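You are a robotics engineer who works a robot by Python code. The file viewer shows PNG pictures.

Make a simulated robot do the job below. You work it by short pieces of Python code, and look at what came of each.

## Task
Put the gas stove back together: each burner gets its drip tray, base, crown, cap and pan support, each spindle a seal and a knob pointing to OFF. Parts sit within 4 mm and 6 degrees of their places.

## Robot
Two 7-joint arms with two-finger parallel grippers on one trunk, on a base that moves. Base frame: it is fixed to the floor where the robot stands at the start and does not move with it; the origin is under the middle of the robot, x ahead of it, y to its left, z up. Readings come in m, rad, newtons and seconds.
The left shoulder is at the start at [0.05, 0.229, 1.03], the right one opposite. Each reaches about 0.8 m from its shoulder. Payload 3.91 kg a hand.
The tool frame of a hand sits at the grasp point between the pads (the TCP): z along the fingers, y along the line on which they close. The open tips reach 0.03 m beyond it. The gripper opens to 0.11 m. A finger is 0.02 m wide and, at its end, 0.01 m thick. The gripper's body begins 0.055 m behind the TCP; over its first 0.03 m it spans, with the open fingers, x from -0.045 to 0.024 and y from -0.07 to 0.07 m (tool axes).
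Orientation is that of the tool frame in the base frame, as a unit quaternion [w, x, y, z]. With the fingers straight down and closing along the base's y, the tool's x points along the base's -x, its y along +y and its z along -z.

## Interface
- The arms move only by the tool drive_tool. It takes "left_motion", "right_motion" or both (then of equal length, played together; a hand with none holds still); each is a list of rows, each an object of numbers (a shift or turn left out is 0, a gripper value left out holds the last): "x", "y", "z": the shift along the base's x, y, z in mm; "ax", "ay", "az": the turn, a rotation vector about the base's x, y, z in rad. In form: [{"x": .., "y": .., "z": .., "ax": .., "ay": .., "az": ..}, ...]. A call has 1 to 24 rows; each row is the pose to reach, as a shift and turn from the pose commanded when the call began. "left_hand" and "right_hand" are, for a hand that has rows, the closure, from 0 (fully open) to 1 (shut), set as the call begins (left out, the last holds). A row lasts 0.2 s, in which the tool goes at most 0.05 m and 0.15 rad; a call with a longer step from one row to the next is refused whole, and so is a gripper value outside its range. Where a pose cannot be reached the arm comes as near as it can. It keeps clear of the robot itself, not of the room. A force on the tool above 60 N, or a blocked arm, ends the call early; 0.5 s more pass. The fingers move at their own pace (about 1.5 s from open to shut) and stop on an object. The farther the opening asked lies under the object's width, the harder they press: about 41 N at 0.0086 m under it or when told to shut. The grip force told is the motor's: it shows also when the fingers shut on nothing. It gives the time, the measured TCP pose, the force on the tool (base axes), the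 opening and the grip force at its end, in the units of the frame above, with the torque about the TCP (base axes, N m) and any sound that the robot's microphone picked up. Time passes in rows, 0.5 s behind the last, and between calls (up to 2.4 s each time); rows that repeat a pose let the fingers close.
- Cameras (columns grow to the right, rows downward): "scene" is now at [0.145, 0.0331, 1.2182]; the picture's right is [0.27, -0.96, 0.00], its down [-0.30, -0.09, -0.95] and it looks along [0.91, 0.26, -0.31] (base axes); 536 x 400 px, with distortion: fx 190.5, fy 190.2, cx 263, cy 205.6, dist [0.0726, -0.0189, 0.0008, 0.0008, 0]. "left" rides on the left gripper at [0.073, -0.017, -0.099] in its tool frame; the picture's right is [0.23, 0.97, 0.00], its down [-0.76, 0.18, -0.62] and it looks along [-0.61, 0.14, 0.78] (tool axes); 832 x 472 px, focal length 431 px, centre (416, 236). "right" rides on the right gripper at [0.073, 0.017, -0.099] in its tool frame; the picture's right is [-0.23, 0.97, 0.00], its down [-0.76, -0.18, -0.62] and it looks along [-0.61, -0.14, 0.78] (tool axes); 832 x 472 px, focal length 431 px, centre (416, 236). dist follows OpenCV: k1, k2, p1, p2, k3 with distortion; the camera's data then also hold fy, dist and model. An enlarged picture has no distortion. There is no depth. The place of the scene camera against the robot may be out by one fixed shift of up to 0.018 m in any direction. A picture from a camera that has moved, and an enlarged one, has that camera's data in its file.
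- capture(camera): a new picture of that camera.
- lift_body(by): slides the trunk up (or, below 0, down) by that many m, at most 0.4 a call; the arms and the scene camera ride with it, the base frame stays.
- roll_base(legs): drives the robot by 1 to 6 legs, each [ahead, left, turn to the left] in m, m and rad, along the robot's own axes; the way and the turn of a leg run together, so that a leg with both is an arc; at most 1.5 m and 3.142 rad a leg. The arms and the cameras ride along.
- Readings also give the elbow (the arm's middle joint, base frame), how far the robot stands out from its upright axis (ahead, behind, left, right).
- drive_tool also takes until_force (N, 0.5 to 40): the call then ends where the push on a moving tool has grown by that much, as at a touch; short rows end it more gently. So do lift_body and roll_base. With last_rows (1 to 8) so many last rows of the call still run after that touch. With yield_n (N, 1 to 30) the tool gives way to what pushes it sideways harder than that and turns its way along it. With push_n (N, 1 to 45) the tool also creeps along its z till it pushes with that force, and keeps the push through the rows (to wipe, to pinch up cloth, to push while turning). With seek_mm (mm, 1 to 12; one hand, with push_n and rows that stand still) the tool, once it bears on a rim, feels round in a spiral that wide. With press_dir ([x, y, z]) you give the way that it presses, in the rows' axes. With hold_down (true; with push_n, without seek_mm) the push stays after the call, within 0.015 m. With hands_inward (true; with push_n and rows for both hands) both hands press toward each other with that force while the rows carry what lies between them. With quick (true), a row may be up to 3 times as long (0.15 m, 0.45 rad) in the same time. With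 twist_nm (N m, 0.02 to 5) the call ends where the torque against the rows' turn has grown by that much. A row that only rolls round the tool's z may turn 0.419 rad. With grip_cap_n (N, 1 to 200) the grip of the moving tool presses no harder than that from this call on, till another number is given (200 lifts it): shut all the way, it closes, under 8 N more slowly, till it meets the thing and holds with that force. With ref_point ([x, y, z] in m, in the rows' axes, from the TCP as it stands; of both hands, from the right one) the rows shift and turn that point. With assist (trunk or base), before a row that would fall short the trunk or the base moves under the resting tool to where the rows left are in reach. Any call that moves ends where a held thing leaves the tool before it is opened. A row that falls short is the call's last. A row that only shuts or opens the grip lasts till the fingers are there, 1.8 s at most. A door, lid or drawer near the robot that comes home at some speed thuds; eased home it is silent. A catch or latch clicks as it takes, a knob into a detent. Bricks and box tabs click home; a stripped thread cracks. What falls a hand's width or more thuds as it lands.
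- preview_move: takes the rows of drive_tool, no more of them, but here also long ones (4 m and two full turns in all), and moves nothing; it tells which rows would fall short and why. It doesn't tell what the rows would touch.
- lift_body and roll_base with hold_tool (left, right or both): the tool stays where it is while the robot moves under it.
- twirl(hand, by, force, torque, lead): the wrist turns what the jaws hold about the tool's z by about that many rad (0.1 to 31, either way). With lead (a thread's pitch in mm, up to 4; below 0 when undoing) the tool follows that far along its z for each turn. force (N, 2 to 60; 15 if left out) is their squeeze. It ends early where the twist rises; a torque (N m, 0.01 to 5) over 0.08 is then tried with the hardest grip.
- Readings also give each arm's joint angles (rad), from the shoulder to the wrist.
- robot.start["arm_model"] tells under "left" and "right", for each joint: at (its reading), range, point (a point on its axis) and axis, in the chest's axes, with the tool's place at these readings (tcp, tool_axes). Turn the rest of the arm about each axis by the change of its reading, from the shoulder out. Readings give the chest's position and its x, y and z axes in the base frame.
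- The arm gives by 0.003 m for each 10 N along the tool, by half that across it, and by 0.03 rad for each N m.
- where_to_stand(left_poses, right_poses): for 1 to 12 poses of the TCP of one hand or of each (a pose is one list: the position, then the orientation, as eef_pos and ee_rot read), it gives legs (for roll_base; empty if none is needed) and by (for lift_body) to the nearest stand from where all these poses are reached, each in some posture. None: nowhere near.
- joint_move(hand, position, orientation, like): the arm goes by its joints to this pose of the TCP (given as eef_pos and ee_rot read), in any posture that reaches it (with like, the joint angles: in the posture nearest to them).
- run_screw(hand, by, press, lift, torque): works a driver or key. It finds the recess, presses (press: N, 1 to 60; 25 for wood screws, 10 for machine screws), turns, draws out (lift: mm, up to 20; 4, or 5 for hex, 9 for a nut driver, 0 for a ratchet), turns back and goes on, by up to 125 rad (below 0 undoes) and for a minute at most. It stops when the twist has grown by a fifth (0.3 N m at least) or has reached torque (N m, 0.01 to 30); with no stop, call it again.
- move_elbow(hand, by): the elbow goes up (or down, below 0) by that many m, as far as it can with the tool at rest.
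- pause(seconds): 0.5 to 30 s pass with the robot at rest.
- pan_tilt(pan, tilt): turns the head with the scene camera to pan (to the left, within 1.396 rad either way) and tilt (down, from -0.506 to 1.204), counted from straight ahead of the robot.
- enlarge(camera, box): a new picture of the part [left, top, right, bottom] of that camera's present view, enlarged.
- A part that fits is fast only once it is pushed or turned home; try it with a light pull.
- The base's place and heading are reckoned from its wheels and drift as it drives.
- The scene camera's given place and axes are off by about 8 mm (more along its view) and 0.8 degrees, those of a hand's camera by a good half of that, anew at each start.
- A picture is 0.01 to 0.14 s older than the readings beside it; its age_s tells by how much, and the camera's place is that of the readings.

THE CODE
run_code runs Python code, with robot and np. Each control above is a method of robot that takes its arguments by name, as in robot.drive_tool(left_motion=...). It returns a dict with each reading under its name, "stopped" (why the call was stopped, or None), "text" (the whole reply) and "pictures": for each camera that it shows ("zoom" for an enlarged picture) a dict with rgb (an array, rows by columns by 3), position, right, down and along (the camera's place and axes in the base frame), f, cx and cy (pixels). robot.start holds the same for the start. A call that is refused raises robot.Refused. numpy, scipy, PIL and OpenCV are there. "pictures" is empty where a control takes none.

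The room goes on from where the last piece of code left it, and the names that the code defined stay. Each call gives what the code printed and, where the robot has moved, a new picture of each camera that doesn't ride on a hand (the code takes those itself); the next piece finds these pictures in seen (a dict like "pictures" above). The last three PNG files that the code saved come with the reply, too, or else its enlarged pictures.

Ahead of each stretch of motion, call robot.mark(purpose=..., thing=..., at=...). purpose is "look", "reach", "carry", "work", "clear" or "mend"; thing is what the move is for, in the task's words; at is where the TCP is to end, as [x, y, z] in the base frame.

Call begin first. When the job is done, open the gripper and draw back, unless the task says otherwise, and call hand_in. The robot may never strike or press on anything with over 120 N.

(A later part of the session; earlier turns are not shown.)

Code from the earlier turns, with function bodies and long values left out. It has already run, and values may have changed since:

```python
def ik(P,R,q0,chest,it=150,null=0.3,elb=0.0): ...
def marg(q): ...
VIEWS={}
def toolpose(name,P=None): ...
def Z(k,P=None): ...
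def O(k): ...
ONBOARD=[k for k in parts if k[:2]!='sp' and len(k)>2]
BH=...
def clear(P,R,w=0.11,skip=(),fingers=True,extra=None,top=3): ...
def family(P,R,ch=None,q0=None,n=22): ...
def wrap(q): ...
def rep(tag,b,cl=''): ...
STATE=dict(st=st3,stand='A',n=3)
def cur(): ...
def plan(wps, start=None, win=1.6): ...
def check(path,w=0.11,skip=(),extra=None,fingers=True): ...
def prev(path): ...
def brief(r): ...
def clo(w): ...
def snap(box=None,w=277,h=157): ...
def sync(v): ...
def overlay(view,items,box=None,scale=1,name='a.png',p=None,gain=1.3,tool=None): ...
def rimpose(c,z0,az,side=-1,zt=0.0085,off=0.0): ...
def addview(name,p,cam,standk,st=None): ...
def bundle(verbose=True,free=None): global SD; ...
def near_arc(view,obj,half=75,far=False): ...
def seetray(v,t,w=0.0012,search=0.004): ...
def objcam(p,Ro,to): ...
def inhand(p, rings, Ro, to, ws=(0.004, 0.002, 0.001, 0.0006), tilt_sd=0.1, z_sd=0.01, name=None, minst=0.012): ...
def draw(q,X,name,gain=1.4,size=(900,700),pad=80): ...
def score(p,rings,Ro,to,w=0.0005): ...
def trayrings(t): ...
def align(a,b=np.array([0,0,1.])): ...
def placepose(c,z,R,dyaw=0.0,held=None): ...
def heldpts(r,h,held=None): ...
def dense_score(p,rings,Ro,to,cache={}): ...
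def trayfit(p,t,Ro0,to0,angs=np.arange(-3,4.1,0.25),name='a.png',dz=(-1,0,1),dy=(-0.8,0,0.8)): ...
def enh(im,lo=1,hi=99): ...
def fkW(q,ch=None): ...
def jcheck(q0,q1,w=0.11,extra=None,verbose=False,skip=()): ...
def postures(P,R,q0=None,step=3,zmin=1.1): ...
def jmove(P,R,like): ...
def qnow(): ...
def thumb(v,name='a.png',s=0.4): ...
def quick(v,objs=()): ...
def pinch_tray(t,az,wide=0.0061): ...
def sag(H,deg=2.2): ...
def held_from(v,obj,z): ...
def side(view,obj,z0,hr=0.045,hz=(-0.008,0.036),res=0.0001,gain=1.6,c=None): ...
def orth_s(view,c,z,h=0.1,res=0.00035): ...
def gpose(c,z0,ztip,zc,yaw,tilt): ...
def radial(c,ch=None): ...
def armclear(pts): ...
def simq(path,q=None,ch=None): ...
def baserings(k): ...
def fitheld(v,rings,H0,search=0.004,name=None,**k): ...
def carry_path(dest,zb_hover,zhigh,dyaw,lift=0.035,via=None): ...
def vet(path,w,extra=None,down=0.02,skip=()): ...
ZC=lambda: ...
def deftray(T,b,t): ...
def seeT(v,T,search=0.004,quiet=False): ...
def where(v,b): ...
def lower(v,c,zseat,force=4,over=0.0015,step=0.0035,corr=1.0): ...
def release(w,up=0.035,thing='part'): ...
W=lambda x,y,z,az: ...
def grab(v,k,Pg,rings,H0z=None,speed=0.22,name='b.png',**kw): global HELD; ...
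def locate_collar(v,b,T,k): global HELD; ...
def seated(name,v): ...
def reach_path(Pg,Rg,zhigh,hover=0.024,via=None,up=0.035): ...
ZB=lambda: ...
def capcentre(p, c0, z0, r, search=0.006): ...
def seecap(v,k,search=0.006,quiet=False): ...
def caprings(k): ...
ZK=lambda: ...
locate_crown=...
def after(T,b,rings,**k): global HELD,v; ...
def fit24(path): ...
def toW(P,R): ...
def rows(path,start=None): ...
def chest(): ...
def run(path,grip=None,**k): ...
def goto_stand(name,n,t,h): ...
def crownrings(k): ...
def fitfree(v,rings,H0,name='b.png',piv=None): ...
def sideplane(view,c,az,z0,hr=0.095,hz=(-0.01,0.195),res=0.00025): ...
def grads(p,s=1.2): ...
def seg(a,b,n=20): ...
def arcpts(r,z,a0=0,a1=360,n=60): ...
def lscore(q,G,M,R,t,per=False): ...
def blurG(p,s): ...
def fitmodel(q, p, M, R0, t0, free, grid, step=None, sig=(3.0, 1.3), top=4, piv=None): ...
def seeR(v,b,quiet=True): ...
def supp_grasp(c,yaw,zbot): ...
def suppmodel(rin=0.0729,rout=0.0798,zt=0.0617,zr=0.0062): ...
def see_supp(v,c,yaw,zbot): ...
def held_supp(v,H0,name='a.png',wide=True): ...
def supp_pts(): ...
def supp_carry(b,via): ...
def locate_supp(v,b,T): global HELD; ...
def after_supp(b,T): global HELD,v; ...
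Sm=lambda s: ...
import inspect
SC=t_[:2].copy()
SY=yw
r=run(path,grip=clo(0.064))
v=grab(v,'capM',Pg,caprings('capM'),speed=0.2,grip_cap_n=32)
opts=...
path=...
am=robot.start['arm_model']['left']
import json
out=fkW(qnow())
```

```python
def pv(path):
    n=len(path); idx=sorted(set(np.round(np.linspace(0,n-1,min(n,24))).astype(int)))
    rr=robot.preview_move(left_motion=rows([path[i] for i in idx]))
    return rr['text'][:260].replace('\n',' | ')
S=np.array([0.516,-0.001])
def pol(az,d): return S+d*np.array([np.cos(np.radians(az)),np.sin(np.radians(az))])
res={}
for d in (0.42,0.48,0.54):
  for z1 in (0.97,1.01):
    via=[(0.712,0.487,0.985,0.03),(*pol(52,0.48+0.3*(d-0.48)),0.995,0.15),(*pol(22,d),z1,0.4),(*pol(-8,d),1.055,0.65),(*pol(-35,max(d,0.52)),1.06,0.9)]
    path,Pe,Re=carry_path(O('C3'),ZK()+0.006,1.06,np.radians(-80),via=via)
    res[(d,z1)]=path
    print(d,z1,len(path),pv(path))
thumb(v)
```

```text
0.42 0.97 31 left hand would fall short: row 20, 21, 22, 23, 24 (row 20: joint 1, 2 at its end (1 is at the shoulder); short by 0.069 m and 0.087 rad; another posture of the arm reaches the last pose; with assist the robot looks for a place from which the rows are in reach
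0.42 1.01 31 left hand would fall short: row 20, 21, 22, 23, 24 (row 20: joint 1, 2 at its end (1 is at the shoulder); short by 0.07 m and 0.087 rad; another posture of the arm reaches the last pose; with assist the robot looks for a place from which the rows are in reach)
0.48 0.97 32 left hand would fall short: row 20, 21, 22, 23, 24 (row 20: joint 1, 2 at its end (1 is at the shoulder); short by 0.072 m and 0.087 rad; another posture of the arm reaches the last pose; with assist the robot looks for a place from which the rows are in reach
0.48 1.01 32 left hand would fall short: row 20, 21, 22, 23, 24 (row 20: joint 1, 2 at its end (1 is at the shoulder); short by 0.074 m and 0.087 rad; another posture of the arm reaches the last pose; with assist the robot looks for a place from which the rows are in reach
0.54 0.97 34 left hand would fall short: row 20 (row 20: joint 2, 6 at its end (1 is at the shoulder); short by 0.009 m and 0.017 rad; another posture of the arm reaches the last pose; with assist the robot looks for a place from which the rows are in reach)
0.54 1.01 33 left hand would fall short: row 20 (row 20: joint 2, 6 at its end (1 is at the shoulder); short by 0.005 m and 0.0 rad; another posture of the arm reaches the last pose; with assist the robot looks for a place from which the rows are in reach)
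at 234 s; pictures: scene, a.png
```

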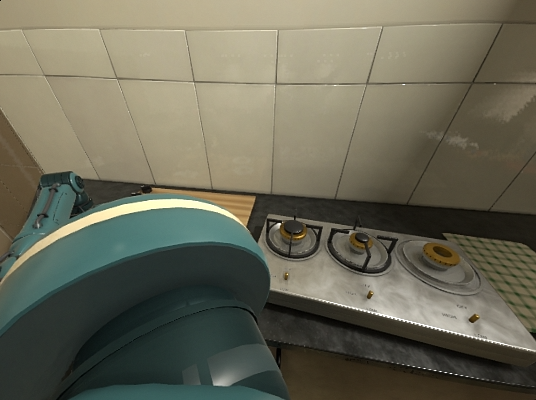

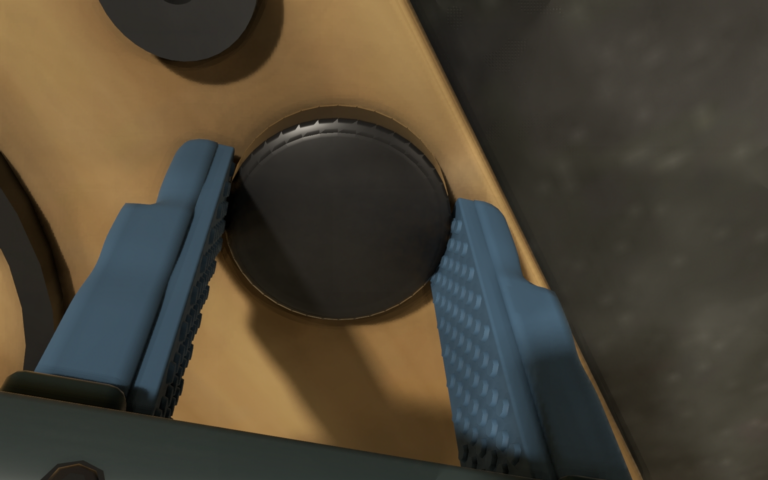

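```python
res={}
for d,z1,z2,dy in ((0.54,1.02,1.05,-80),(0.56,1.02,1.05,-80),(0.52,1.01,1.05,-80),(0.54,1.04,1.05,-80),(0.57,1.0,1.048,-80),(0.54,1.02,1.05,-105)):
    via=[(0.712,0.487,0.985,0.03),(*pol(52,0.52),1.0,0.15),(*pol(22,d),z1,0.4),(*pol(-8,d),z2-0.005,0.65),(*pol(-33,max(d,0.56)),z2,0.9)]
    path,Pe,Re=carry_path(O('C3'),ZK()+0.006,z2,np.radians(dy),via=via)
    res[(d,z1,z2,dy)]=path
    print(d,z1,z2,dy,len(path),pv(path))
# pseudo-inverse evolution
path=res[(0.54,1.02,1.05,-80)]
q=qnow(); ch=chest()
for i,(P,R) in enumerate(path):
    o=ik(P,R,q,ch,it=60,null=0.0); q=o[0]
    if i%2==0: print(i,np.round(P,2),np.round(q,2),np.round(fkW(q)[2][3],2))
thumb(v)
```

```text
0.54 1.02 1.05 -80 34 every row is in reach
0.56 1.02 1.05 -80 34 every row is in reach
0.52 1.01 1.05 -80 33 every row is in reach
0.54 1.04 1.05 -80 34 every row is in reach
0.57 1.0 1.048 -80 34 every row is in reach
0.54 1.02 1.05 -105 34 every row is in reach
0 [0.7  0.5  0.92] [-1.01  0.66  1.71  1.09  0.95 -1.78  0.23] [0.5  0.28 1.06]
2 [0.71 0.49 0.97] [-1.07  0.69  1.8   1.16  0.99 -1.89  0.26] [0.5  0.29 1.08]
4 [0.77 0.45 0.99] [-1.04  0.8   1.75  1.24  1.01 -1.95  0.35] [0.54 0.29 1.08]
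6 [0.84 0.41 1.  ] [-0.97  0.93  1.64  1.24  1.04 -1.96  0.42] [0.58 0.29 1.09]
8 [0.89 0.35 1.01] [-0.89  1.05  1.49  1.28  1.1  -1.95  0.51] [0.62 0.28 1.09]
10 [0.94 0.28 1.01] [-0.82  1.2   1.3   1.26  1.19 -1.9   0.59] [0.66 0.27 1.11]
12 [1.   0.22 1.02] [-0.79  1.41  1.07  1.15  1.36 -1.78  0.62] [0.7  0.24 1.15]
14 [1.02 0.15 1.02] [-0.82  1.57  0.94  1.17  1.54 -1.68  0.69] [0.73 0.22 1.18]
16 [1.03 0.07 1.03] [-0.9   1.74  0.89  1.21  1.68 -1.59  0.76] [0.76 0.19 1.21]
18 [ 1.04 -0.01  1.04] [-1.    1.94  0.89  1.17  1.81 -1.52  0.78] [0.79 0.14 1.24]
20 [ 1.04 -0.1   1.05] [-1.09  2.13  0.93  1.1   1.9  -1.49  0.77] [0.81 0.09 1.25]
22 [ 1.02 -0.17  1.05] [-1.14  2.28  0.96  1.11  1.95 -1.46  0.8 ] [0.81 0.04 1.26]
24 [ 1.   -0.25  1.05] [-1.15  2.48  0.91  1.04  2.06 -1.42  0.77] [ 0.81 -0.02  1.27]
26 [ 0.96 -0.33  1.05] [-1.15  2.57  0.97  1.    2.08 -1.42  0.79] [ 0.81 -0.05  1.28]
28 [ 0.91 -0.39  1.05] [-1.15  2.57  1.07  1.07  2.04 -1.42  0.9 ] [ 0.81 -0.05  1.28]
30 [ 0.92 -0.43  1.03] [-1.15  2.57  1.05  0.93  2.08 -1.39  0.84] [ 0.81 -0.05  1.28]
32 [ 0.92 -0.43  1.02] [-1.15  2.57  1.02  0.94  2.09 -1.36  0.83] [ 0.81 -0.05  1.28]
at 234 s; pictures: scene, a.png
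```

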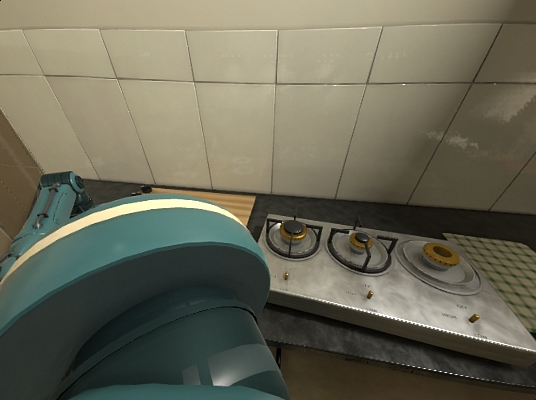

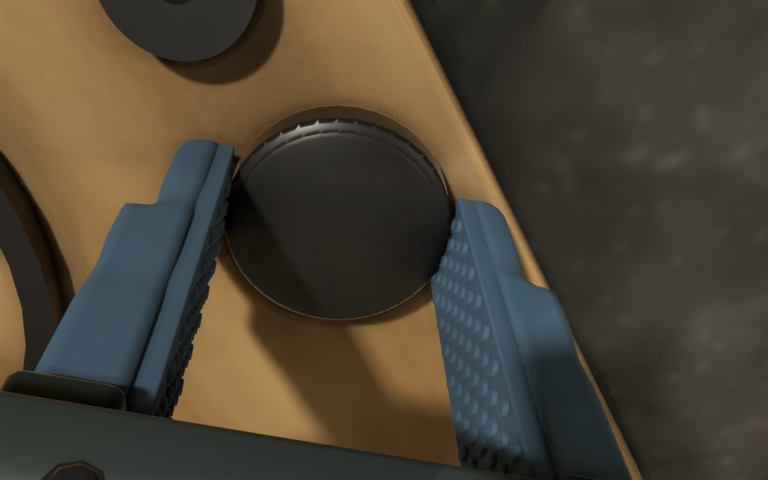

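```python
path=res[(0.54,1.02,1.05,-80)]
ex=heldpts(0.0226,0.0115)
worst={}
for i,(P,R) in enumerate(path):
    for k,dd in clear(P,R,0.046,extra=ex,top=6):
        if k not in worst or dd<worst[k][0]: worst[k]=(dd,i)
print(sorted(worst.items(),key=lambda x:x[1][0])[:7])
print(pv(path[:17]))
thumb(v)
```

```text
[('b3', (6, 33)), ('board', (10, 0)), ('sealC', (17, 0)), ('b2', (18, 24)), ('supp', (19, 2)), ('stove', (48, 33)), ('knobA', (70, 7))]
every row is in reach
at 234 s; pictures: scene, a.png
```

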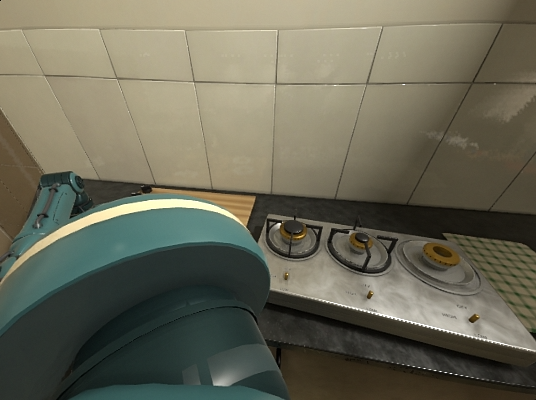

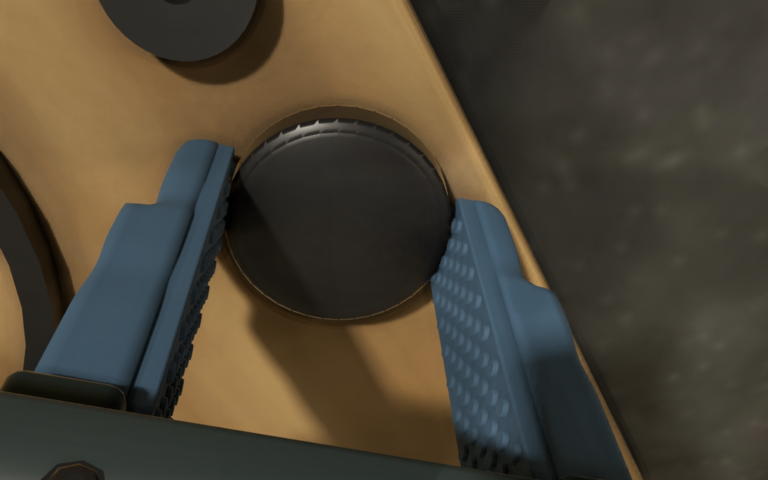

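```python
robot.mark(purpose='carry',thing='medium cap',at=[float(x) for x in path[-1][0]])
r=run(path[:17])
print(r['left_elbow'])
txt=pv(path[17:]); print(txt)
if txt.startswith('every') and r['left_elbow'][2]>1.11 and not r['stopped']:
    r=run(path[17:]); print(r['left_elbow'])
    v=snap([100,0,760,330],208,118)
    locate_crown(v,'C3','T3',caprings('capM'))
```

```text
t 237.8 pos [1.0301 0.0668 1.0323] F [0.6, -0.6, -1.4] w 0.0446 gf 31.1 q [-0.85  1.74  0.83  1.22  1.69 -1.58  0.77] ez 1.22 cz 1.183 off [-3.1  0.2  0.2] [2. 0. 1.]
[0.7607, 0.1941, 1.2178]
left hand would fall short: row 9, 10, 11, 12, 13, 14, 15, 16, 17 (row 9: joint 1, 2 at its end (1 is at the shoulder); short by 0.011 m and 0.017 rad; another posture of the arm reaches the last pose; with assist the robot looks for a place from which the row
at 238 s; pictures: scene
```

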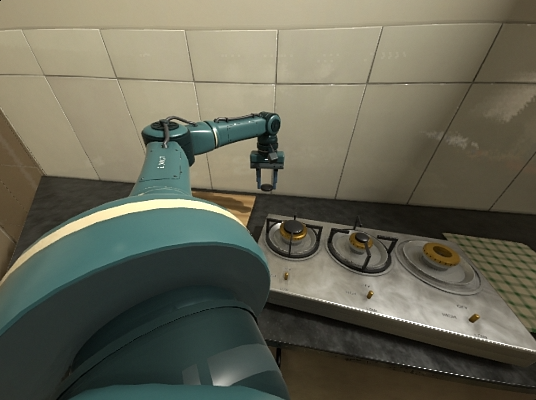

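```python
q0=np.array(qnow()); ch=chest(); P0,R0=cur()
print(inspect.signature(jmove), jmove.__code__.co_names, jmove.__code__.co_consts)
def jsim(q0,q1,n=21):
    out=[]
    for f in np.linspace(0,1,n):
        o=fkW(q0+(q1-q0)*f); out.append((o[0],o[1],o[2][3]))
    return out
cands=[]
for i in (16,17,18,19,20,22):
  for dz in (0.0,0.03,0.06):
    P,R=path[i]; P=P+[0,0,dz]
    for q1s in (1.5,1.9,2.3,2.7):
        o=ik(P,R,np.array([q1s,1.2,0.0-q1s,1.2,1.6,-1.6,0.8]),ch,it=150,null=0.0); q=o[0]
        if np.linalg.norm(fkW(q)[0]-P)>0.002 or min(marg(q))<0.08: continue
        s=jsim(q0,q); zmin=min(x[0][2] for x in s); tilt=max(np.degrees(np.arccos(-x[1][2,2])) for x in s)
        L=sum(np.linalg.norm(s[k+1][0]-s[k][0]) for k in range(len(s)-1))
        cands.append((zmin,i,dz,np.round(q,2),tilt,L,np.linalg.norm(P-P0)))
cands.sort(key=lambda c:-c[0])
for c in cands[:25]: print('zmin %.3f'%c[0],c[1],c[2],c[3],'tilt %.0f L %.2f direct %.2f'%c[4:])
thumb(v)
```

```text
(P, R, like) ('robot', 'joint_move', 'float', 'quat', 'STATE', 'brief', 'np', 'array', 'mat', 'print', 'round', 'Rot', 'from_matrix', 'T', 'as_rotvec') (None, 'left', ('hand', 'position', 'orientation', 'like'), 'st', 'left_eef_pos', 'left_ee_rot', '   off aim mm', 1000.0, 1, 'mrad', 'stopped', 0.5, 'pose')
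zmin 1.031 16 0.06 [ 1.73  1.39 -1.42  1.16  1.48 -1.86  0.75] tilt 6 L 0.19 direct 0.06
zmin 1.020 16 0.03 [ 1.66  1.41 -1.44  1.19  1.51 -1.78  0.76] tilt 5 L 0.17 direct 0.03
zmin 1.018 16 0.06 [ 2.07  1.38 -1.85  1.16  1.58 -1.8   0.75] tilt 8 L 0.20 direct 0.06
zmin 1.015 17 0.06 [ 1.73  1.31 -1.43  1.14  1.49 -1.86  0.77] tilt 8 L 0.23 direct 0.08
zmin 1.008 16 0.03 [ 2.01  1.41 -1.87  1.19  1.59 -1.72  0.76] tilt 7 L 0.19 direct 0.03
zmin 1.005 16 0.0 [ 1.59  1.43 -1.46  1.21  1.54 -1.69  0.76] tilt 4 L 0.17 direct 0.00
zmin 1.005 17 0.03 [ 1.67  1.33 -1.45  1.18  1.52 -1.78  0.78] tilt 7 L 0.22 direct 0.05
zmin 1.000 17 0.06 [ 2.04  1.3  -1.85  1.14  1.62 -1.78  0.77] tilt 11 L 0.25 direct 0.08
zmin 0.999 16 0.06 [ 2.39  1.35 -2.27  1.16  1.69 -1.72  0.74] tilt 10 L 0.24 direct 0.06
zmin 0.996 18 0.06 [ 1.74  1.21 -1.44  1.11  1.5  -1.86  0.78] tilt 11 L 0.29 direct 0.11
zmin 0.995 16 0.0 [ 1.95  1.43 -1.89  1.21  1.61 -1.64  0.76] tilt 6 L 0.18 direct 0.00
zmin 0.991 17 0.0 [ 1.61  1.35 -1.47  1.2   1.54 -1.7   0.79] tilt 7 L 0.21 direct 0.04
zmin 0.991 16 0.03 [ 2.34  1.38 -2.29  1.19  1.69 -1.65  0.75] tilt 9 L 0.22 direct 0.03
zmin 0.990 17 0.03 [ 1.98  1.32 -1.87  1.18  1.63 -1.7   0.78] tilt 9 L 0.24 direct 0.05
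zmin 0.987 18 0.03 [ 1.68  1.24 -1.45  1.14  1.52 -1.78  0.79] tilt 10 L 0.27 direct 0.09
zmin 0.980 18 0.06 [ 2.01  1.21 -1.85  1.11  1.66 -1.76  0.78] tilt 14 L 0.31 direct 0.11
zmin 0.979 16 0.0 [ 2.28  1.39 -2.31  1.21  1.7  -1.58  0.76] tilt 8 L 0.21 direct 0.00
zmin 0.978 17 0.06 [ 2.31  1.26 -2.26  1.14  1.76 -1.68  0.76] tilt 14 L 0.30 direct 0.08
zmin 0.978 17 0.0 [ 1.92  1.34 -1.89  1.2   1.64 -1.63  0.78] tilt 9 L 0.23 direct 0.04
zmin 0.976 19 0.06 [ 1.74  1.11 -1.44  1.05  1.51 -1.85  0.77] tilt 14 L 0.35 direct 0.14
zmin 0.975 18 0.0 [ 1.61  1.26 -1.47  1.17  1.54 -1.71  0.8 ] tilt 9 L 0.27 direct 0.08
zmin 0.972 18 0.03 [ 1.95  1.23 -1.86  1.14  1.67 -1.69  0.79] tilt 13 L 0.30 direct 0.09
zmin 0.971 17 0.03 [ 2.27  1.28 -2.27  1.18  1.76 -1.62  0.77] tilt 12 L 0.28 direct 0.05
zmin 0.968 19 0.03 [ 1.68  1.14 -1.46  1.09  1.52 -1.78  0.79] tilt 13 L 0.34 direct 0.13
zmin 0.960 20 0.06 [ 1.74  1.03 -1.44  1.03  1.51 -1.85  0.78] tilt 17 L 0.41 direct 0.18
at 238 s; pictures: a.png
```

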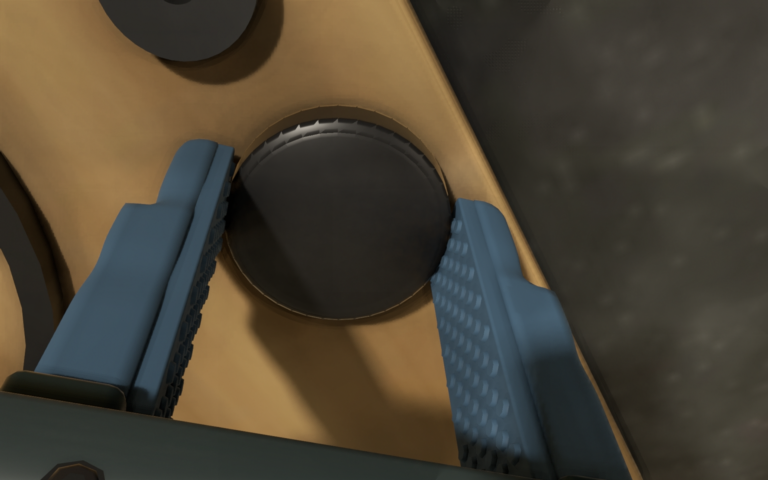

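```python
P,R=path[17]; P=P+[0,0,0.05]
q=ik(P,R,np.array([1.7,1.31,-1.43,1.15,1.5,-1.83,0.77]),ch,it=150,null=0.0)[0]
print(np.round(q,2))
robot.mark(purpose='carry',thing='medium cap',at=[float(x) for x in path[-1][0]])
r=jmove(P,R,[float(x) for x in q])
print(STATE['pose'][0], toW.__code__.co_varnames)
v=snap([100,0,760,330],208,118); sync(v); print(cur()[0])
path,Pe,Re=carry_path(O('C3'),ZK()+0.006,1.07,np.radians(-40),lift=0.0,via=[(1.01,-0.15,1.075,0.45),(0.945,-0.36,1.062,0.9)])
vet(path,0.046,extra=ex)
for P,R in path: print(np.round(P,3))
thumb(v)
```

```text
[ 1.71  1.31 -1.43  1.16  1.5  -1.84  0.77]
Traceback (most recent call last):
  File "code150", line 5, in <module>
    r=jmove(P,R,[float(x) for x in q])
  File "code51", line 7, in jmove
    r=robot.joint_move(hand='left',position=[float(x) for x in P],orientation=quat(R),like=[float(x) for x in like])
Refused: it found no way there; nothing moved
at 238 s; pictures: scene
```

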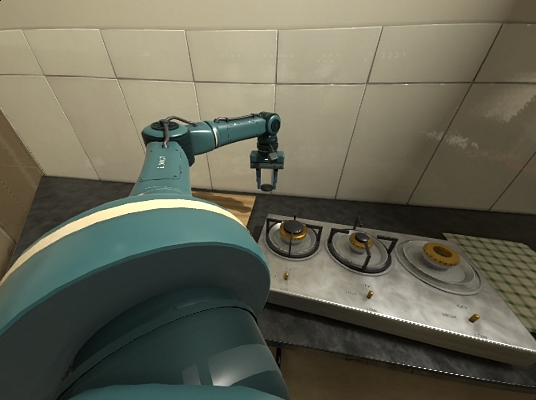

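```python
ok=False
for i,dz,q1s in ((17,0.03,1.5),(16,0.03,1.5),(16,0.03,1.9),(16,0.0,1.5),(16,0.06,1.9),(15,0.03,1.5),(15,0.01,1.5),(15,0.03,1.9)):
    P,R=path[i]; P=P+[0,0,dz]
    q=ik(P,R,np.array([q1s,1.2,-q1s,1.2,1.6,-1.6,0.8]),ch,it=150,null=0.0)[0]
    zmin=min(x[0][2] for x in jsim(q0,q))
    print(i,dz,np.round(q,2),'zmin %.3f'%zmin)
    if zmin<1.0: continue
    try:
        r=jmove(P,R,[float(x) for x in q]); ok=True; break
    except robot.Refused as e: print('  refused',e)
print(ok)
```

```text
17 0.03 [ 1.67  1.33 -1.45  1.18  1.52 -1.78  0.78] zmin 1.005
  refused it found no way there; nothing moved
16 0.03 [ 1.66  1.41 -1.44  1.19  1.51 -1.78  0.76] zmin 1.020
stopped None | pos [1.0334, 0.0668, 1.0619] F [0.3, -0.1, -0.4] T [0.03, 0.02, 0.01] w 0.0446 gf 31.2
   q [1.665, 1.421, -1.443, 1.197, 1.513, -1.782, 0.756] elbow [0.7655, 0.1841, 1.1899] chest [0.3307, -0.1437, 1.1822] t 243.2
   off aim mm [ 0.2  0.3 -0.2] mrad [ 1.6  4.  -2.3]
True
at 243 s; pictures: scene
```

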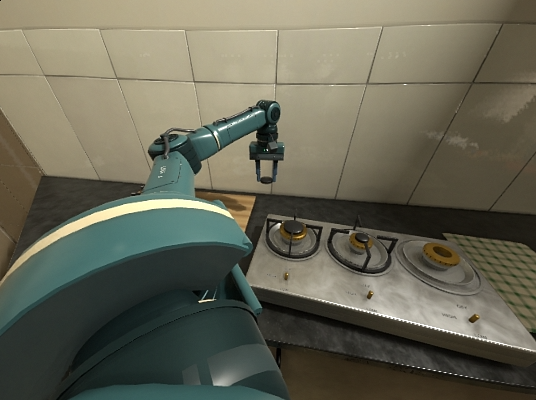

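```python
v=snap([100,0,760,330],208,118); sync(v); print(cur()[0])
path,Pe,Re=carry_path(O('C3'),ZK()+0.006,1.065,np.radians(-40),lift=0.002,via=[(1.01,-0.15,1.062,0.45),(0.945,-0.36,1.058,0.9)])
vet(path,0.046,extra=ex)
for P,R in path: print(np.round(P,3))
thumb(v)
```

```text
view L70 (1320, 2640, 3)
[1.032  0.0674 1.0619]
18 rows; nearest [('b3', (6, 18)), ('b2', (27, 11)), ('stove', (48, 18)), ('b1', (51, 5)), ('wall', (121, 1))]
model: end q [ 1.62  0.23 -1.68  0.7   1.68 -1.54  0.75] margin 0.22 q4 0.69..1.28 elbow low 1.19 end 1.19 err 0.000 ('wall', 117)
preview: every row is in reach
[1.031 0.056 1.063]
[1.027 0.021 1.064]
[ 1.023 -0.019  1.063]
[ 1.019 -0.059  1.063]
[ 1.015 -0.099  1.062]
[ 1.01  -0.139  1.062]
[ 1.001 -0.178  1.061]
[ 0.99  -0.216  1.061]
[ 0.978 -0.255  1.06 ]
[ 0.966 -0.293  1.059]
[ 0.954 -0.331  1.059]
[ 0.938 -0.367  1.061]
[ 0.924 -0.395  1.056]
[ 0.919 -0.417  1.042]
[ 0.916 -0.429  1.03 ]
[ 0.916 -0.431  1.022]
[ 0.916 -0.431  1.018]
[ 0.916 -0.431  1.017]
at 243 s; pictures: scene, a.png
```

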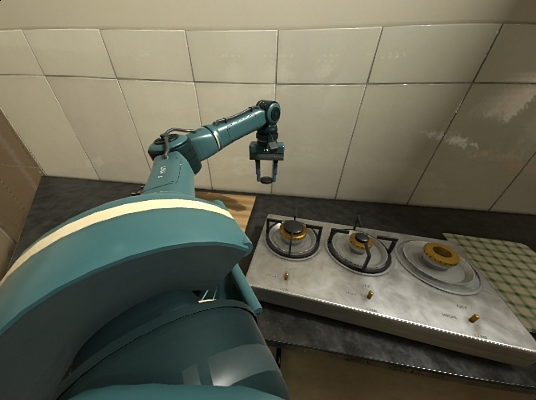

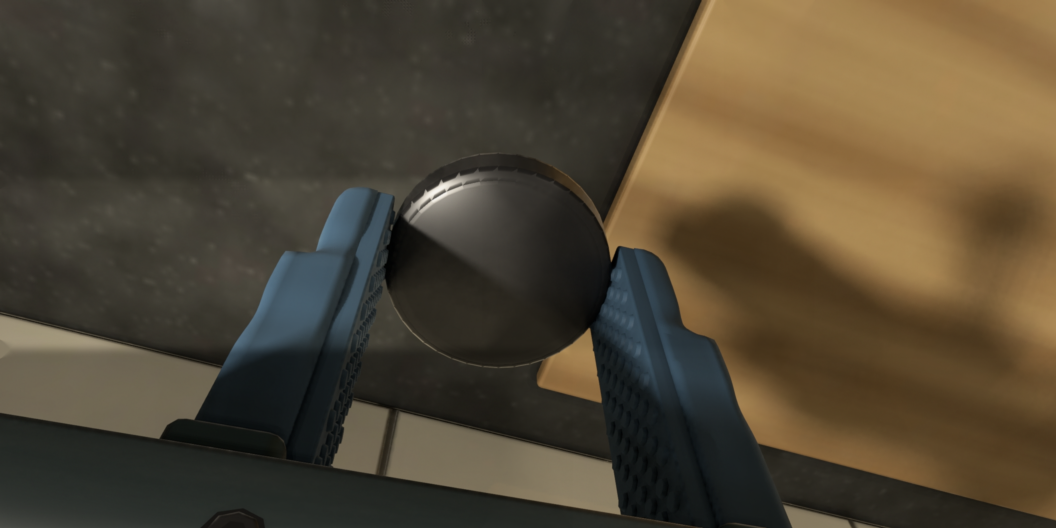

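```python
robot.mark(purpose='carry',thing='medium cap',at=[float(x) for x in Pe])
r=run(path)
v=snap([100,0,760,330],208,118)
locate_crown(v,'C3','T3',caprings('capM'))
```

```text
t 247.1 pos [ 0.9149 -0.4312  1.0181] F [0.1, 0.5, -0.1] w 0.0446 gf 31.2 q [ 1.6   0.23 -1.53  0.69  1.56 -1.62  0.75] ez 1.19 cz 1.182 off [-0.6 -0.6  1.1] [-2.  2.  4.]
view L71 (1320, 2640, 3)
L71 T3 floor d [-0.38 -0.2 ] dr 0.16 n 118 rms 0.08
L71 T3 in d [-0.35 -0.15] dr 0.17 n 144 rms 0.06
L71 C3 flat d [ 0.28 -0.29] dr 0.11 n 104 rms 0.05
crown moved by [ 0.1753 -0.2251]
in hand: shift [0.17 0.28 0.02] tilt deg [ 0.03 -0.02] inliers  139/150(0.04) 148/150(-0.01) | at [ 0.53 -0.16 34.26]
part - place, mm [-0.8  -0.47] bottom z above stove 48.8 tilt [2.6 2.1] mrad
at 247 s; pictures: scene, a.png
```

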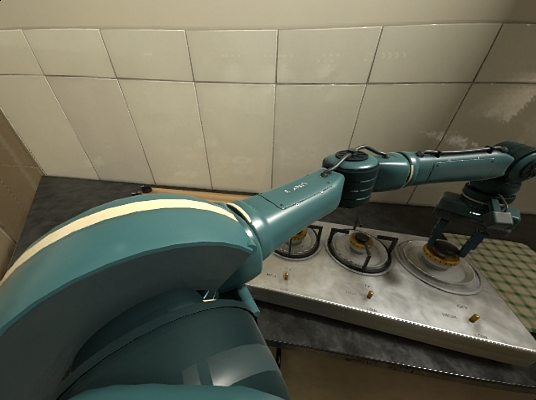

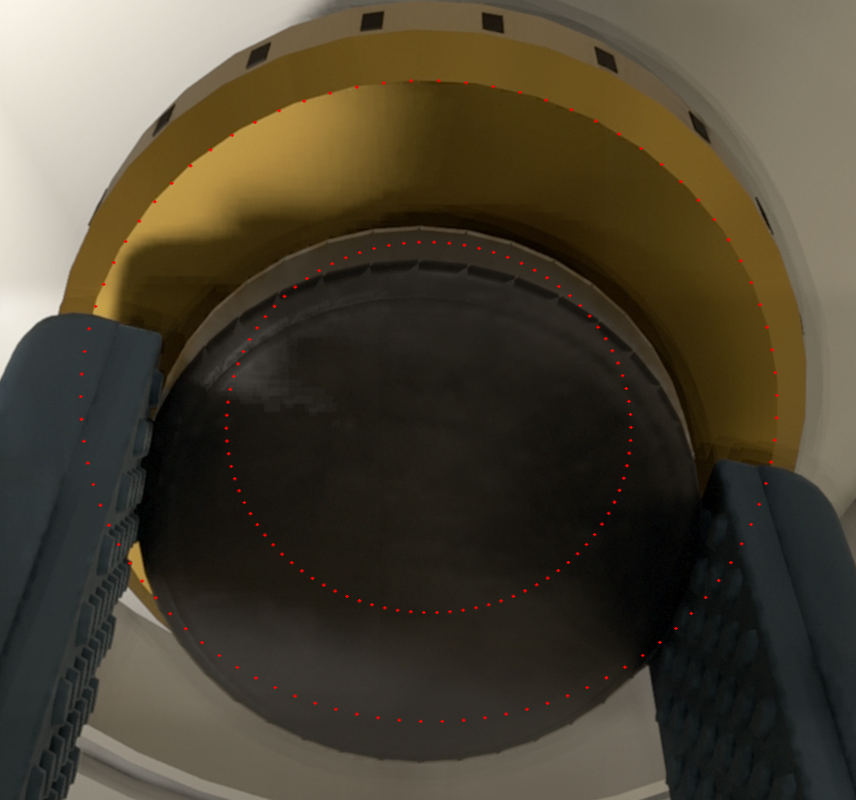

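```python
robot.mark(purpose='carry',thing='medium cap',at=[float(O('C3')[0]),float(O('C3')[1]),1.007])
r=lower(v,O('C3'),ZK()-0.004,corr=0.9,step=0.0022)
after('T3','C3',caprings('capM'),tilt_sd=0.003,z_sd=0.0003)
v=list(VIEWS)[-1]
```

```text
t 249.0 pos [ 0.9165 -0.4304  1.0089] F [-1.1, -0.7, 0.9] w 0.0446 gf 31.3 q [ 1.58  0.23 -1.53  0.69  1.56 -1.61  0.75] ez 1.19 cz 1.182 off [0.4 0.4 3.4] [ 2. -1. -2.]
   >> stopped in row 6 (left hand): the force on the tool changed by as much as was asked; the commanded pose now lies on the row's line, as far along as the tool got
part bottom above its seat, mm: 1.9
view L72 (1320, 2640, 3)
in hand: shift [ 0.33  0.38 -0.11] tilt deg [-0.02 -0.01] inliers  138/150(0.05) 102/150(-0.03) | at [ 0.45 -0.13 34.37]
part - place, mm [0.36 0.01] bottom z above stove 39.0 tilt [3.3 2.7] mrad
at 249 s; pictures: scene, a.png
```

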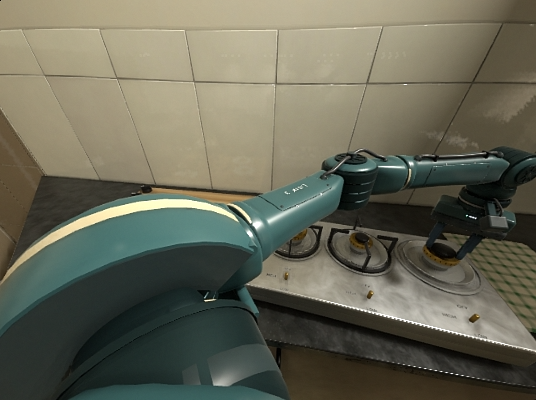

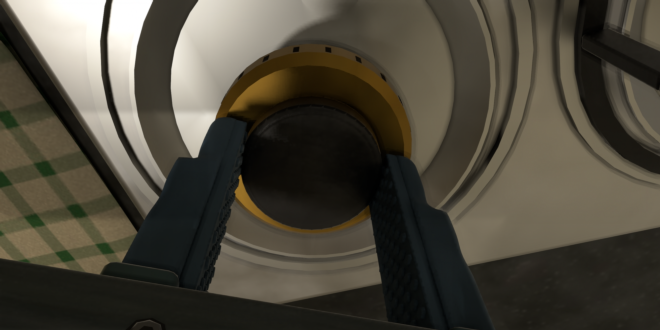

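```python
BH['b3']=[(0.034,0.050),(0.069,0.014)]
P0,R0=cur(); Rv,Pv=toolpose(v); print((Pv-P0)*1e3)
sync(v)
def pinv_sim(path,q=None,show=False,null=0.0):
    q=np.array(qnow()) if q is None else q; ch=chest(); emax=0; mm=9; ez=9; dq=0
    for i,(P,R) in enumerate(path):
        qn=ik(P,R,q,ch,it=60,null=null)[0]; dq=max(dq,np.abs(qn-q).max()); q=qn
        o=fkW(q); emax=max(emax,np.linalg.norm(o[0]-P)); mm=min(mm,np.min(np.delete(marg(q),3))); ez=min(ez,o[2][3][2])
        if show and i%2==0: print(i,np.round(P,2),np.round(q,2),np.round(o[2][3],2))
    print('   pinv: end',np.round(q,2),'err %.3f margin %.2f elbow low %.2f dq %.2f'%(emax,mm,ez,dq))
    return q
Pg,Rg=supp_grasp(SC,SY,Z('board'))
path=reach_path(Pg,Rg,1.065,hover=0.022,via=[(0.95,-0.28,1.058,0.15),(0.975,-0.05,1.055,0.45),(0.93,0.20,1.03,0.75)],up=0.03)
vet(path,0.056); qe=pinv_sim(path,show=True)
thumb(v)
```

```text
[-0.0573 -0.3697 -0.4674]
28 rows; nearest [('b3', (-6, 1)), ('supp', (7, 28)), ('b2', (23, 5)), ('b1', (27, 12)), ('stove', (43, 1))]
model: end q [ 1.61  2.28 -1.7   1.18  1.59 -1.47  0.26] margin 0.24 q4 0.68..1.63 elbow low 1.17 end 1.17 err 0.000 ('b1', 139)
preview: every row is in reach
0 [ 0.92 -0.43  1.01] [ 1.59  0.23 -1.53  0.69  1.56 -1.61  0.75] [ 0.78 -0.16  1.19]
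2 [ 0.92 -0.42  1.04] [ 1.63  0.27 -1.52  0.74  1.57 -1.66  0.77] [ 0.79 -0.15  1.2 ]
4 [ 0.94 -0.34  1.05] [ 1.65  0.58 -1.5   1.09  1.59 -1.69  0.91] [ 0.82 -0.06  1.2 ]
6 [ 0.95 -0.25  1.06] [ 1.66  0.85 -1.49  1.32  1.6  -1.72  0.98] [0.82 0.02 1.2 ]
8 [ 0.96 -0.16  1.06] [ 1.66  1.1  -1.49  1.47  1.6  -1.73  1.  ] [0.81 0.1  1.2 ]
10 [ 0.97 -0.06  1.05] [ 1.66  1.32 -1.48  1.54  1.59 -1.75  0.97] [0.78 0.16 1.19]
12 [0.96 0.03 1.05] [ 1.66  1.55 -1.48  1.61  1.59 -1.74  0.93] [0.74 0.22 1.19]
14 [0.95 0.11 1.04] [ 1.65  1.76 -1.49  1.63  1.57 -1.73  0.84] [0.69 0.26 1.18]
16 [0.93 0.2  1.03] [ 1.65  1.93 -1.5   1.56  1.54 -1.72  0.73] [0.64 0.28 1.18]
18 [0.9  0.26 1.02] [ 1.65  2.06 -1.51  1.54  1.53 -1.7   0.64] [0.6  0.3  1.17]
20 [0.87 0.31 1.01] [ 1.65  2.17 -1.53  1.49  1.52 -1.68  0.54] [0.57 0.3  1.17]
22 [0.84 0.37 1.  ] [ 1.65  2.24 -1.54  1.39  1.51 -1.65  0.42] [0.55 0.31 1.17]
24 [0.81 0.43 0.99] [ 1.65  2.28 -1.56  1.24  1.49 -1.63  0.3 ] [0.54 0.31 1.17]
26 [0.8  0.44 0.97] [ 1.68  2.29 -1.61  1.19  1.49 -1.59  0.26] [0.53 0.31 1.16]
   pinv: end [ 1.68  2.29 -1.61  1.19  1.49 -1.58  0.26] err 0.000 margin 0.26 elbow low 1.16 dq 0.19
at 249 s; pictures: scene, a.png
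```

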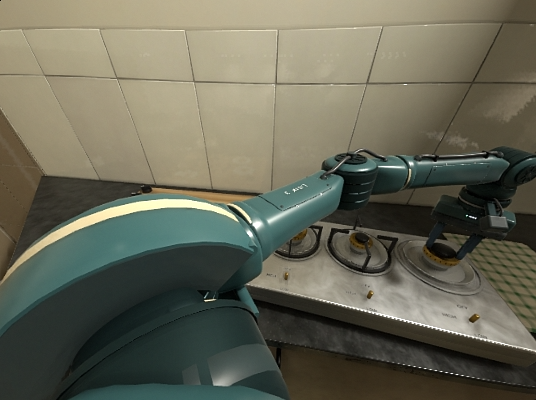

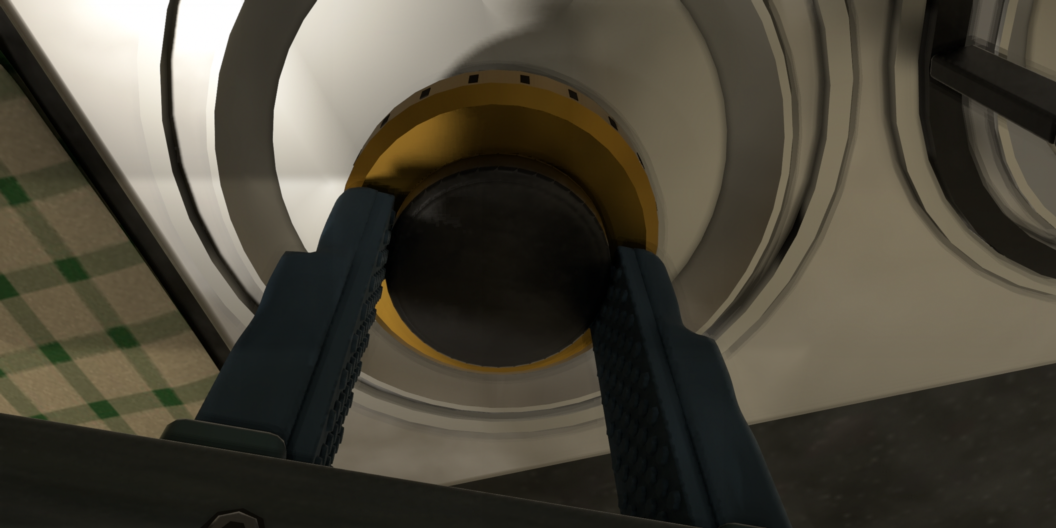

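```python
robot.mark(purpose='reach',thing='pan support',at=[float(x) for x in Pg])
r=run(path[:14],grip=clo(0.056))
assert not r['stopped']
r=run(path[14:],grip=clo(0.020))
v=snap([0,0,832,330])
R_,t_,yw=see_supp(v,SC,SY,Z('board'))
P0,R0=cur(); Rv,Pv=toolpose(v); print((Pv-P0)*1e3)
thumb(v)
```

```text
t 252.5 pos [0.9516 0.0685 1.0391] F [-0.8, 0.5, 0.6] w 0.0555 gf 0.0 q [ 1.58  1.67 -1.42  1.64  1.58 -1.72  0.9 ] ez 1.18 cz 1.180 off [-1.8 -1.3 -3.9] [ 2. -8. -6.]
t 255.7 pos [0.8029 0.4407 0.9705] F [-0.1, -0.4, -1.1] w 0.0201 gf 0.1 q [ 1.7   2.3  -1.62  1.19  1.48 -1.58  0.26] ez 1.16 cz 1.184 off [-1.6  1.6 -1. ] [ 1. -2. -4.]
view L73 (991, 2499, 3)
fit [0.587, 0.587, 0.587, 0.587] [ 0.64  0.38 -0.56  0.18]
[0.8418 0.4679 0.8715] 37.378186837015974
[-1.2581  0.0863 -0.4659]
at 256 s; pictures: scene, a.png
```

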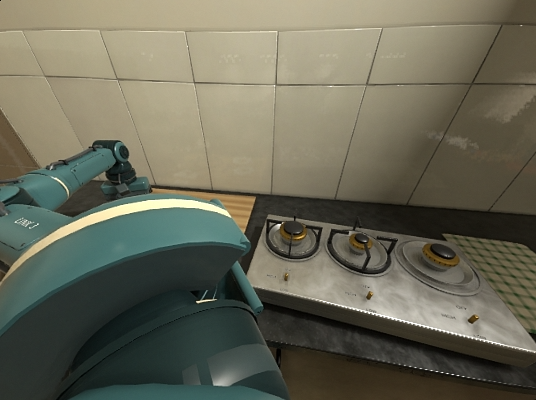

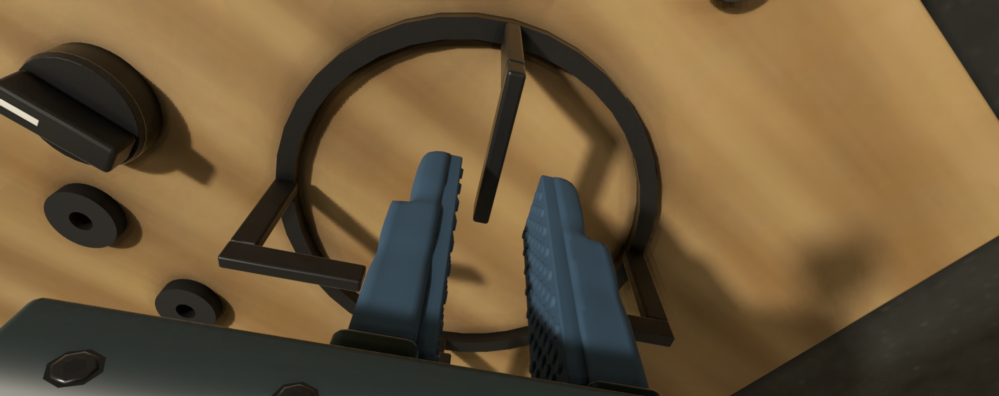

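```python
SC=t_[:2].copy(); SY=yw
Pg,Rg=supp_grasp(SC,SY,Z('board'))
robot.mark(purpose='reach',thing='pan support',at=[float(x) for x in Pg])
r=run(plan([(Pg,Rg,0.25)],win=1.2),until_force=8)
assert not r['stopped'], r['stopped']
r=run([(Pg,Rg)],grip=1.0,grip_cap_n=200)
H0=(Rg.T@R_,Rg.T@(t_-Pg))
assert 0.003<r['left_gripper_width']<0.007
robot.mark(purpose='carry',thing='pan support',at=[0.868,-0.437,1.013])
r=run(plan([(Pg+[0,0,0.025],Rg,0.3)],win=1.2))
v=snap([0,0,832,330])
HELD=held_supp(v,H0)
ONBOARD.remove('supp')
```

```text
t 257.2 pos [0.8065 0.4411 0.9483] F [-0.3, 0.2, -0.6] w 0.0201 gf 0.1 q [ 1.73  2.28 -1.69  1.17  1.47 -1.53  0.26] ez 1.15 cz 1.184 off [ 1.6  1.5 -1.2] [ 1. -4.  3.]
t 257.7 pos [0.8058 0.4396 0.9491] F [-0.6, 0.5, 0.6] w 0.0042 gf 40.8 q [ 1.73  2.28 -1.69  1.18  1.47 -1.53  0.26] ez 1.15 cz 1.184 off [ 0.9 -0.  -0.4] [ 1. -4.  3.]
t 258.6 pos [0.805  0.4396 0.9739] F [-0.6, 0.5, -3.2] w 0.0042 gf 41.0 q [ 1.68  2.28 -1.61  1.18  1.49 -1.58  0.26] ez 1.16 cz 1.184 off [ 0.1 -0.  -0.6] [-4.  1.  3.]
view L74 (991, 2499, 3)
fit [0.605, 0.604, 0.592, 0.592] [-1.55 -0.05  0.23 -0.   -0.28  0.03]
at 259 s; pictures: scene, a.png
```

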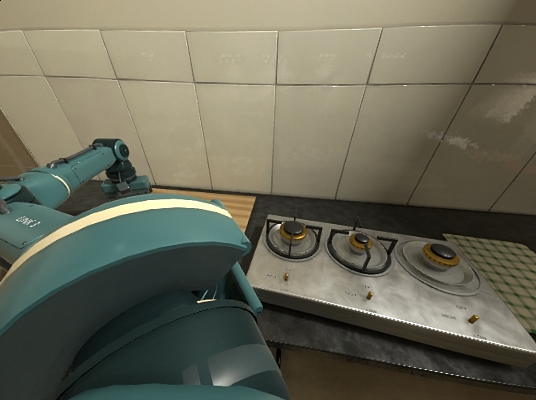

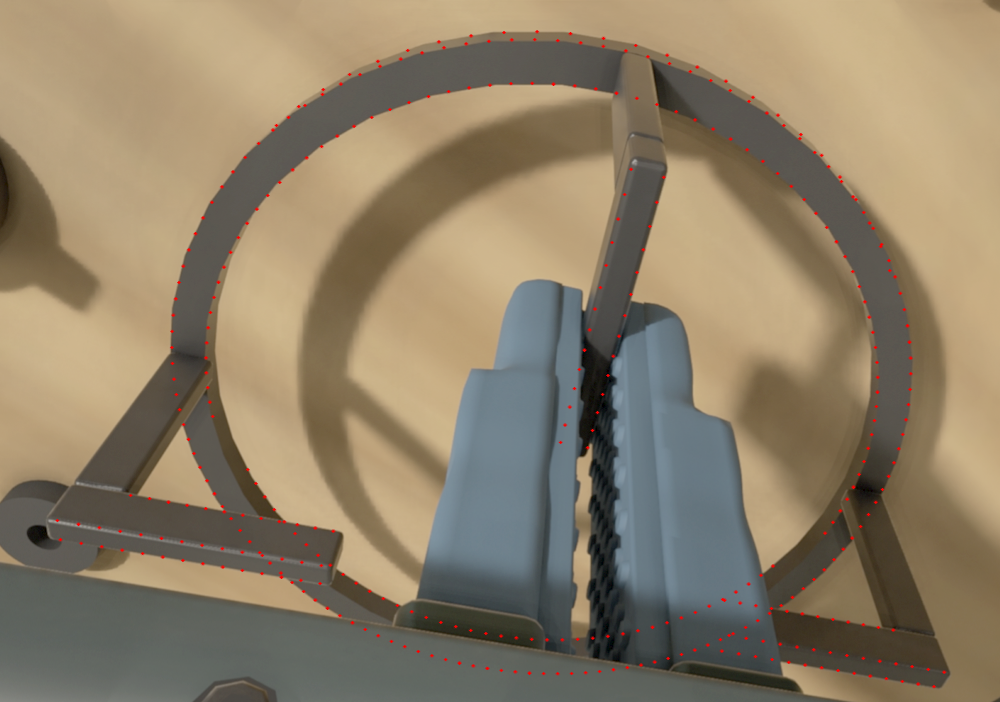

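```python
def worstclear(path,w,ex=None,n=6):
    worst={}
    for i,(P,R) in enumerate(path):
        for k,dd in clear(P,R,w,extra=ex,top=7):
            if k not in worst or dd<worst[k][0]: worst[k]=(dd,i)
    return sorted(worst.items(),key=lambda x:x[1][0])[:n]
opts={'a':[(0.835,0.39,1.01,0.05),(0.93,0.22,1.04,0.3),(0.975,0.07,1.065,0.5),(0.975,-0.08,1.10,0.65),(0.93,-0.28,1.10,0.85)],
'b':[(0.835,0.39,1.01,0.05),(0.95,0.22,1.04,0.3),(1.01,0.07,1.055,0.5),(1.01,-0.10,1.09,0.65),(0.95,-0.28,1.10,0.85)]}
PP={}
for k,via in opts.items():
    res=supp_carry('b3',via); path=res[0] if isinstance(res,tuple) else res; PP[k]=path
    print(k,len(path),worstclear(path,0.005,supp_pts())); pinv_sim(path,show=(k=='a')); simq(path); print(pv(path))
thumb(v)
```

```text
a 32 [('b3', (4, 29)), ('stove', (8, 31)), ('b1', (12, 13)), ('b2', (19, 24)), ('knobA', (22, 1)), ('board', (32, 0))]
0 [0.81 0.43 0.98] [ 1.67  2.28 -1.59  1.22  1.49 -1.6   0.3 ] [0.54 0.31 1.16]
2 [0.85 0.37 1.01] [ 1.64  2.22 -1.51  1.37  1.51 -1.67  0.46] [0.55 0.31 1.17]
4 [0.88 0.3  1.03] [ 1.63  2.11 -1.49  1.47  1.53 -1.7   0.62] [0.59 0.3  1.18]
6 [0.92 0.24 1.04] [ 1.63  1.97 -1.46  1.5   1.54 -1.73  0.74] [0.63 0.29 1.18]
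8 [0.95 0.16 1.05] [ 1.63  1.82 -1.44  1.54  1.55 -1.76  0.88] [0.67 0.27 1.18]
10 [0.97 0.09 1.06] [ 1.64  1.64 -1.42  1.53  1.56 -1.79  0.99] [0.72 0.24 1.19]
12 [0.97 0.01 1.08] [ 1.66  1.48 -1.4   1.53  1.57 -1.83  1.11] [0.75 0.2  1.19]
14 [ 0.97 -0.06  1.1 ] [ 1.68  1.29 -1.39  1.49  1.58 -1.86  1.22] [0.78 0.15 1.2 ]
16 [ 0.96 -0.14  1.1 ] [ 1.68  1.12 -1.39  1.47  1.6  -1.86  1.34] [0.81 0.1  1.2 ]
18 [ 0.94 -0.21  1.1 ] [ 1.68  0.93 -1.4   1.4   1.6  -1.84  1.42] [0.82 0.05 1.21]
20 [ 0.93 -0.29  1.1 ] [ 1.68  0.72 -1.41  1.28  1.59 -1.82  1.46] [ 0.82 -0.02  1.21]
22 [ 0.9  -0.35  1.1 ] [ 1.68  0.55 -1.42  1.16  1.58 -1.8   1.49] [ 0.82 -0.07  1.22]
24 [ 0.88 -0.41  1.09] [ 1.69  0.35 -1.43  0.98  1.57 -1.78  1.47] [ 0.8  -0.13  1.22]
26 [ 0.87 -0.44  1.07] [ 1.65  0.26 -1.45  0.9   1.54 -1.73  1.46] [ 0.79 -0.15  1.21]
28 [ 0.87 -0.44  1.03] [ 1.6   0.28 -1.46  0.93  1.52 -1.68  1.47] [ 0.79 -0.15  1.19]
30 [ 0.87 -0.44  1.02] [ 1.58  0.28 -1.47  0.93  1.52 -1.66  1.47] [ 0.79 -0.15  1.19]
   pinv: end [ 1.57  0.28 -1.47  0.94  1.52 -1.66  1.47] err 0.000 margin 0.14 elbow low 1.16 dq 0.10
model: end q [ 1.67  0.28 -1.68  0.94  1.7  -1.56  1.47] margin 0.11 q4 0.89..1.54 elbow low 1.17 end 1.21 err 0.000 ('b1', 160)
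every row is in reach
b 32 [('b3', (4, 29)), ('stove', (8, 31)), ('b2', (19, 17)), ('b1', (20, 14)), ('knobA', (22, 1)), ('board', (33, 0))]
   pinv: end [ 1.57  0.28 -1.47  0.94  1.52 -1.65  1.47] err 0.000 margin 0.18 elbow low 1.17 dq 0.10
model: end q [ 1.67  0.28 -1.69  0.94  1.7  -1.56  1.47] margin 0.15 q4 0.90..1.43 elbow low 1.17 end 1.21 err 0.000 ('wall', 139)
every row is in reach
at 259 s; pictures: scene, a.png
```

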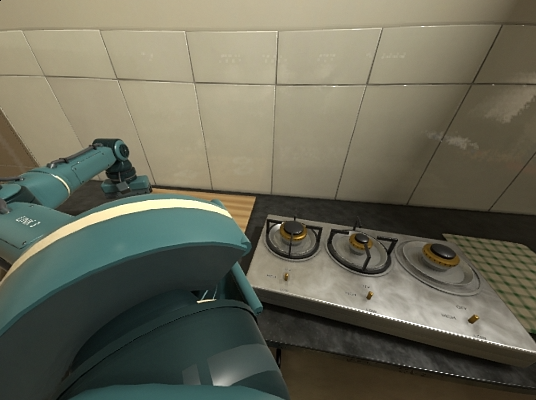

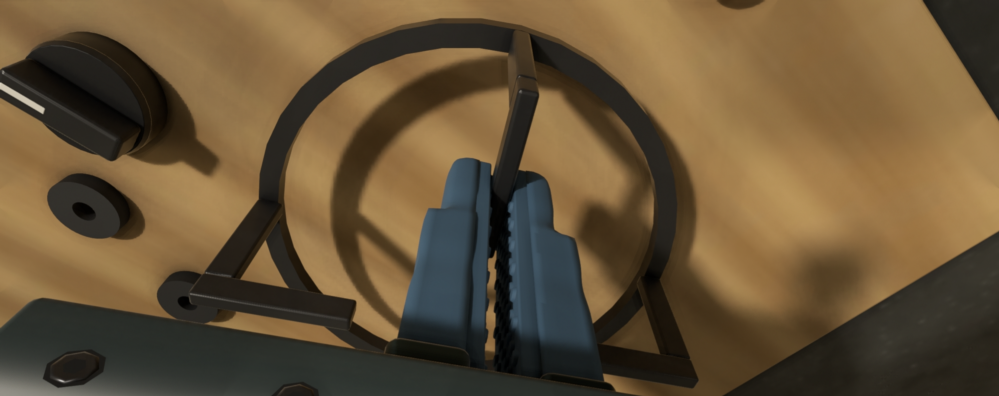

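```python
path=PP['b']
robot.mark(purpose='carry',thing='pan support',at=[float(x) for x in path[-1][0]])
r=run(path[:13])
txt=pv(path[13:]); print(txt)
if txt.startswith('every') and not r['stopped']:
    r=run(path[13:])
    v=snap([0,0,832,330])
    locate_supp(v,'b3','T3')
```

```text
t 261.7 pos [1.0082 0.015  1.0662] F [-0.5, -1.3, -2.0] w 0.0042 gf 40.4 q [ 1.6   1.4  -1.35  1.36  1.53 -1.81  1.02] ez 1.19 cz 1.181 off [-1.8 -0.7  0. ] [-4.  1. -1.]
every row is in reach
t 265.8 pos [ 0.8686 -0.4367  1.0221] F [0.3, 0.1, -3.6] w 0.0042 gf 41.6 q [ 1.57  0.28 -1.45  0.94  1.51 -1.67  1.47] ez 1.18 cz 1.182 off [-0.9  0.2  1.3] [ 2.  3. -7.]
view L75 (991, 2499, 3)
L75 T3 floor d [-0.09 -0.31] dr 0.02 n 168 rms 0.08
L75 T3 in d [-0.01 -0.3 ] dr 0.14 n 180 rms 0.07
fit [0.583, 0.582, 0.582, 0.577] [ 0.16 -0.01  0.45  0.1   0.27 -0.09]
part - place, mm [-0.89 -0.19] bottom z above stove 8.8 tilt [ 6.3 -1.4] mrad
v:L75 [ 0.16  0.32 -0.18  0.33 -0.44  0.02] +- [0.09 0.11 0.13 0.92 0.91 1.  ]
at 266 s; pictures: scene, a.png
```

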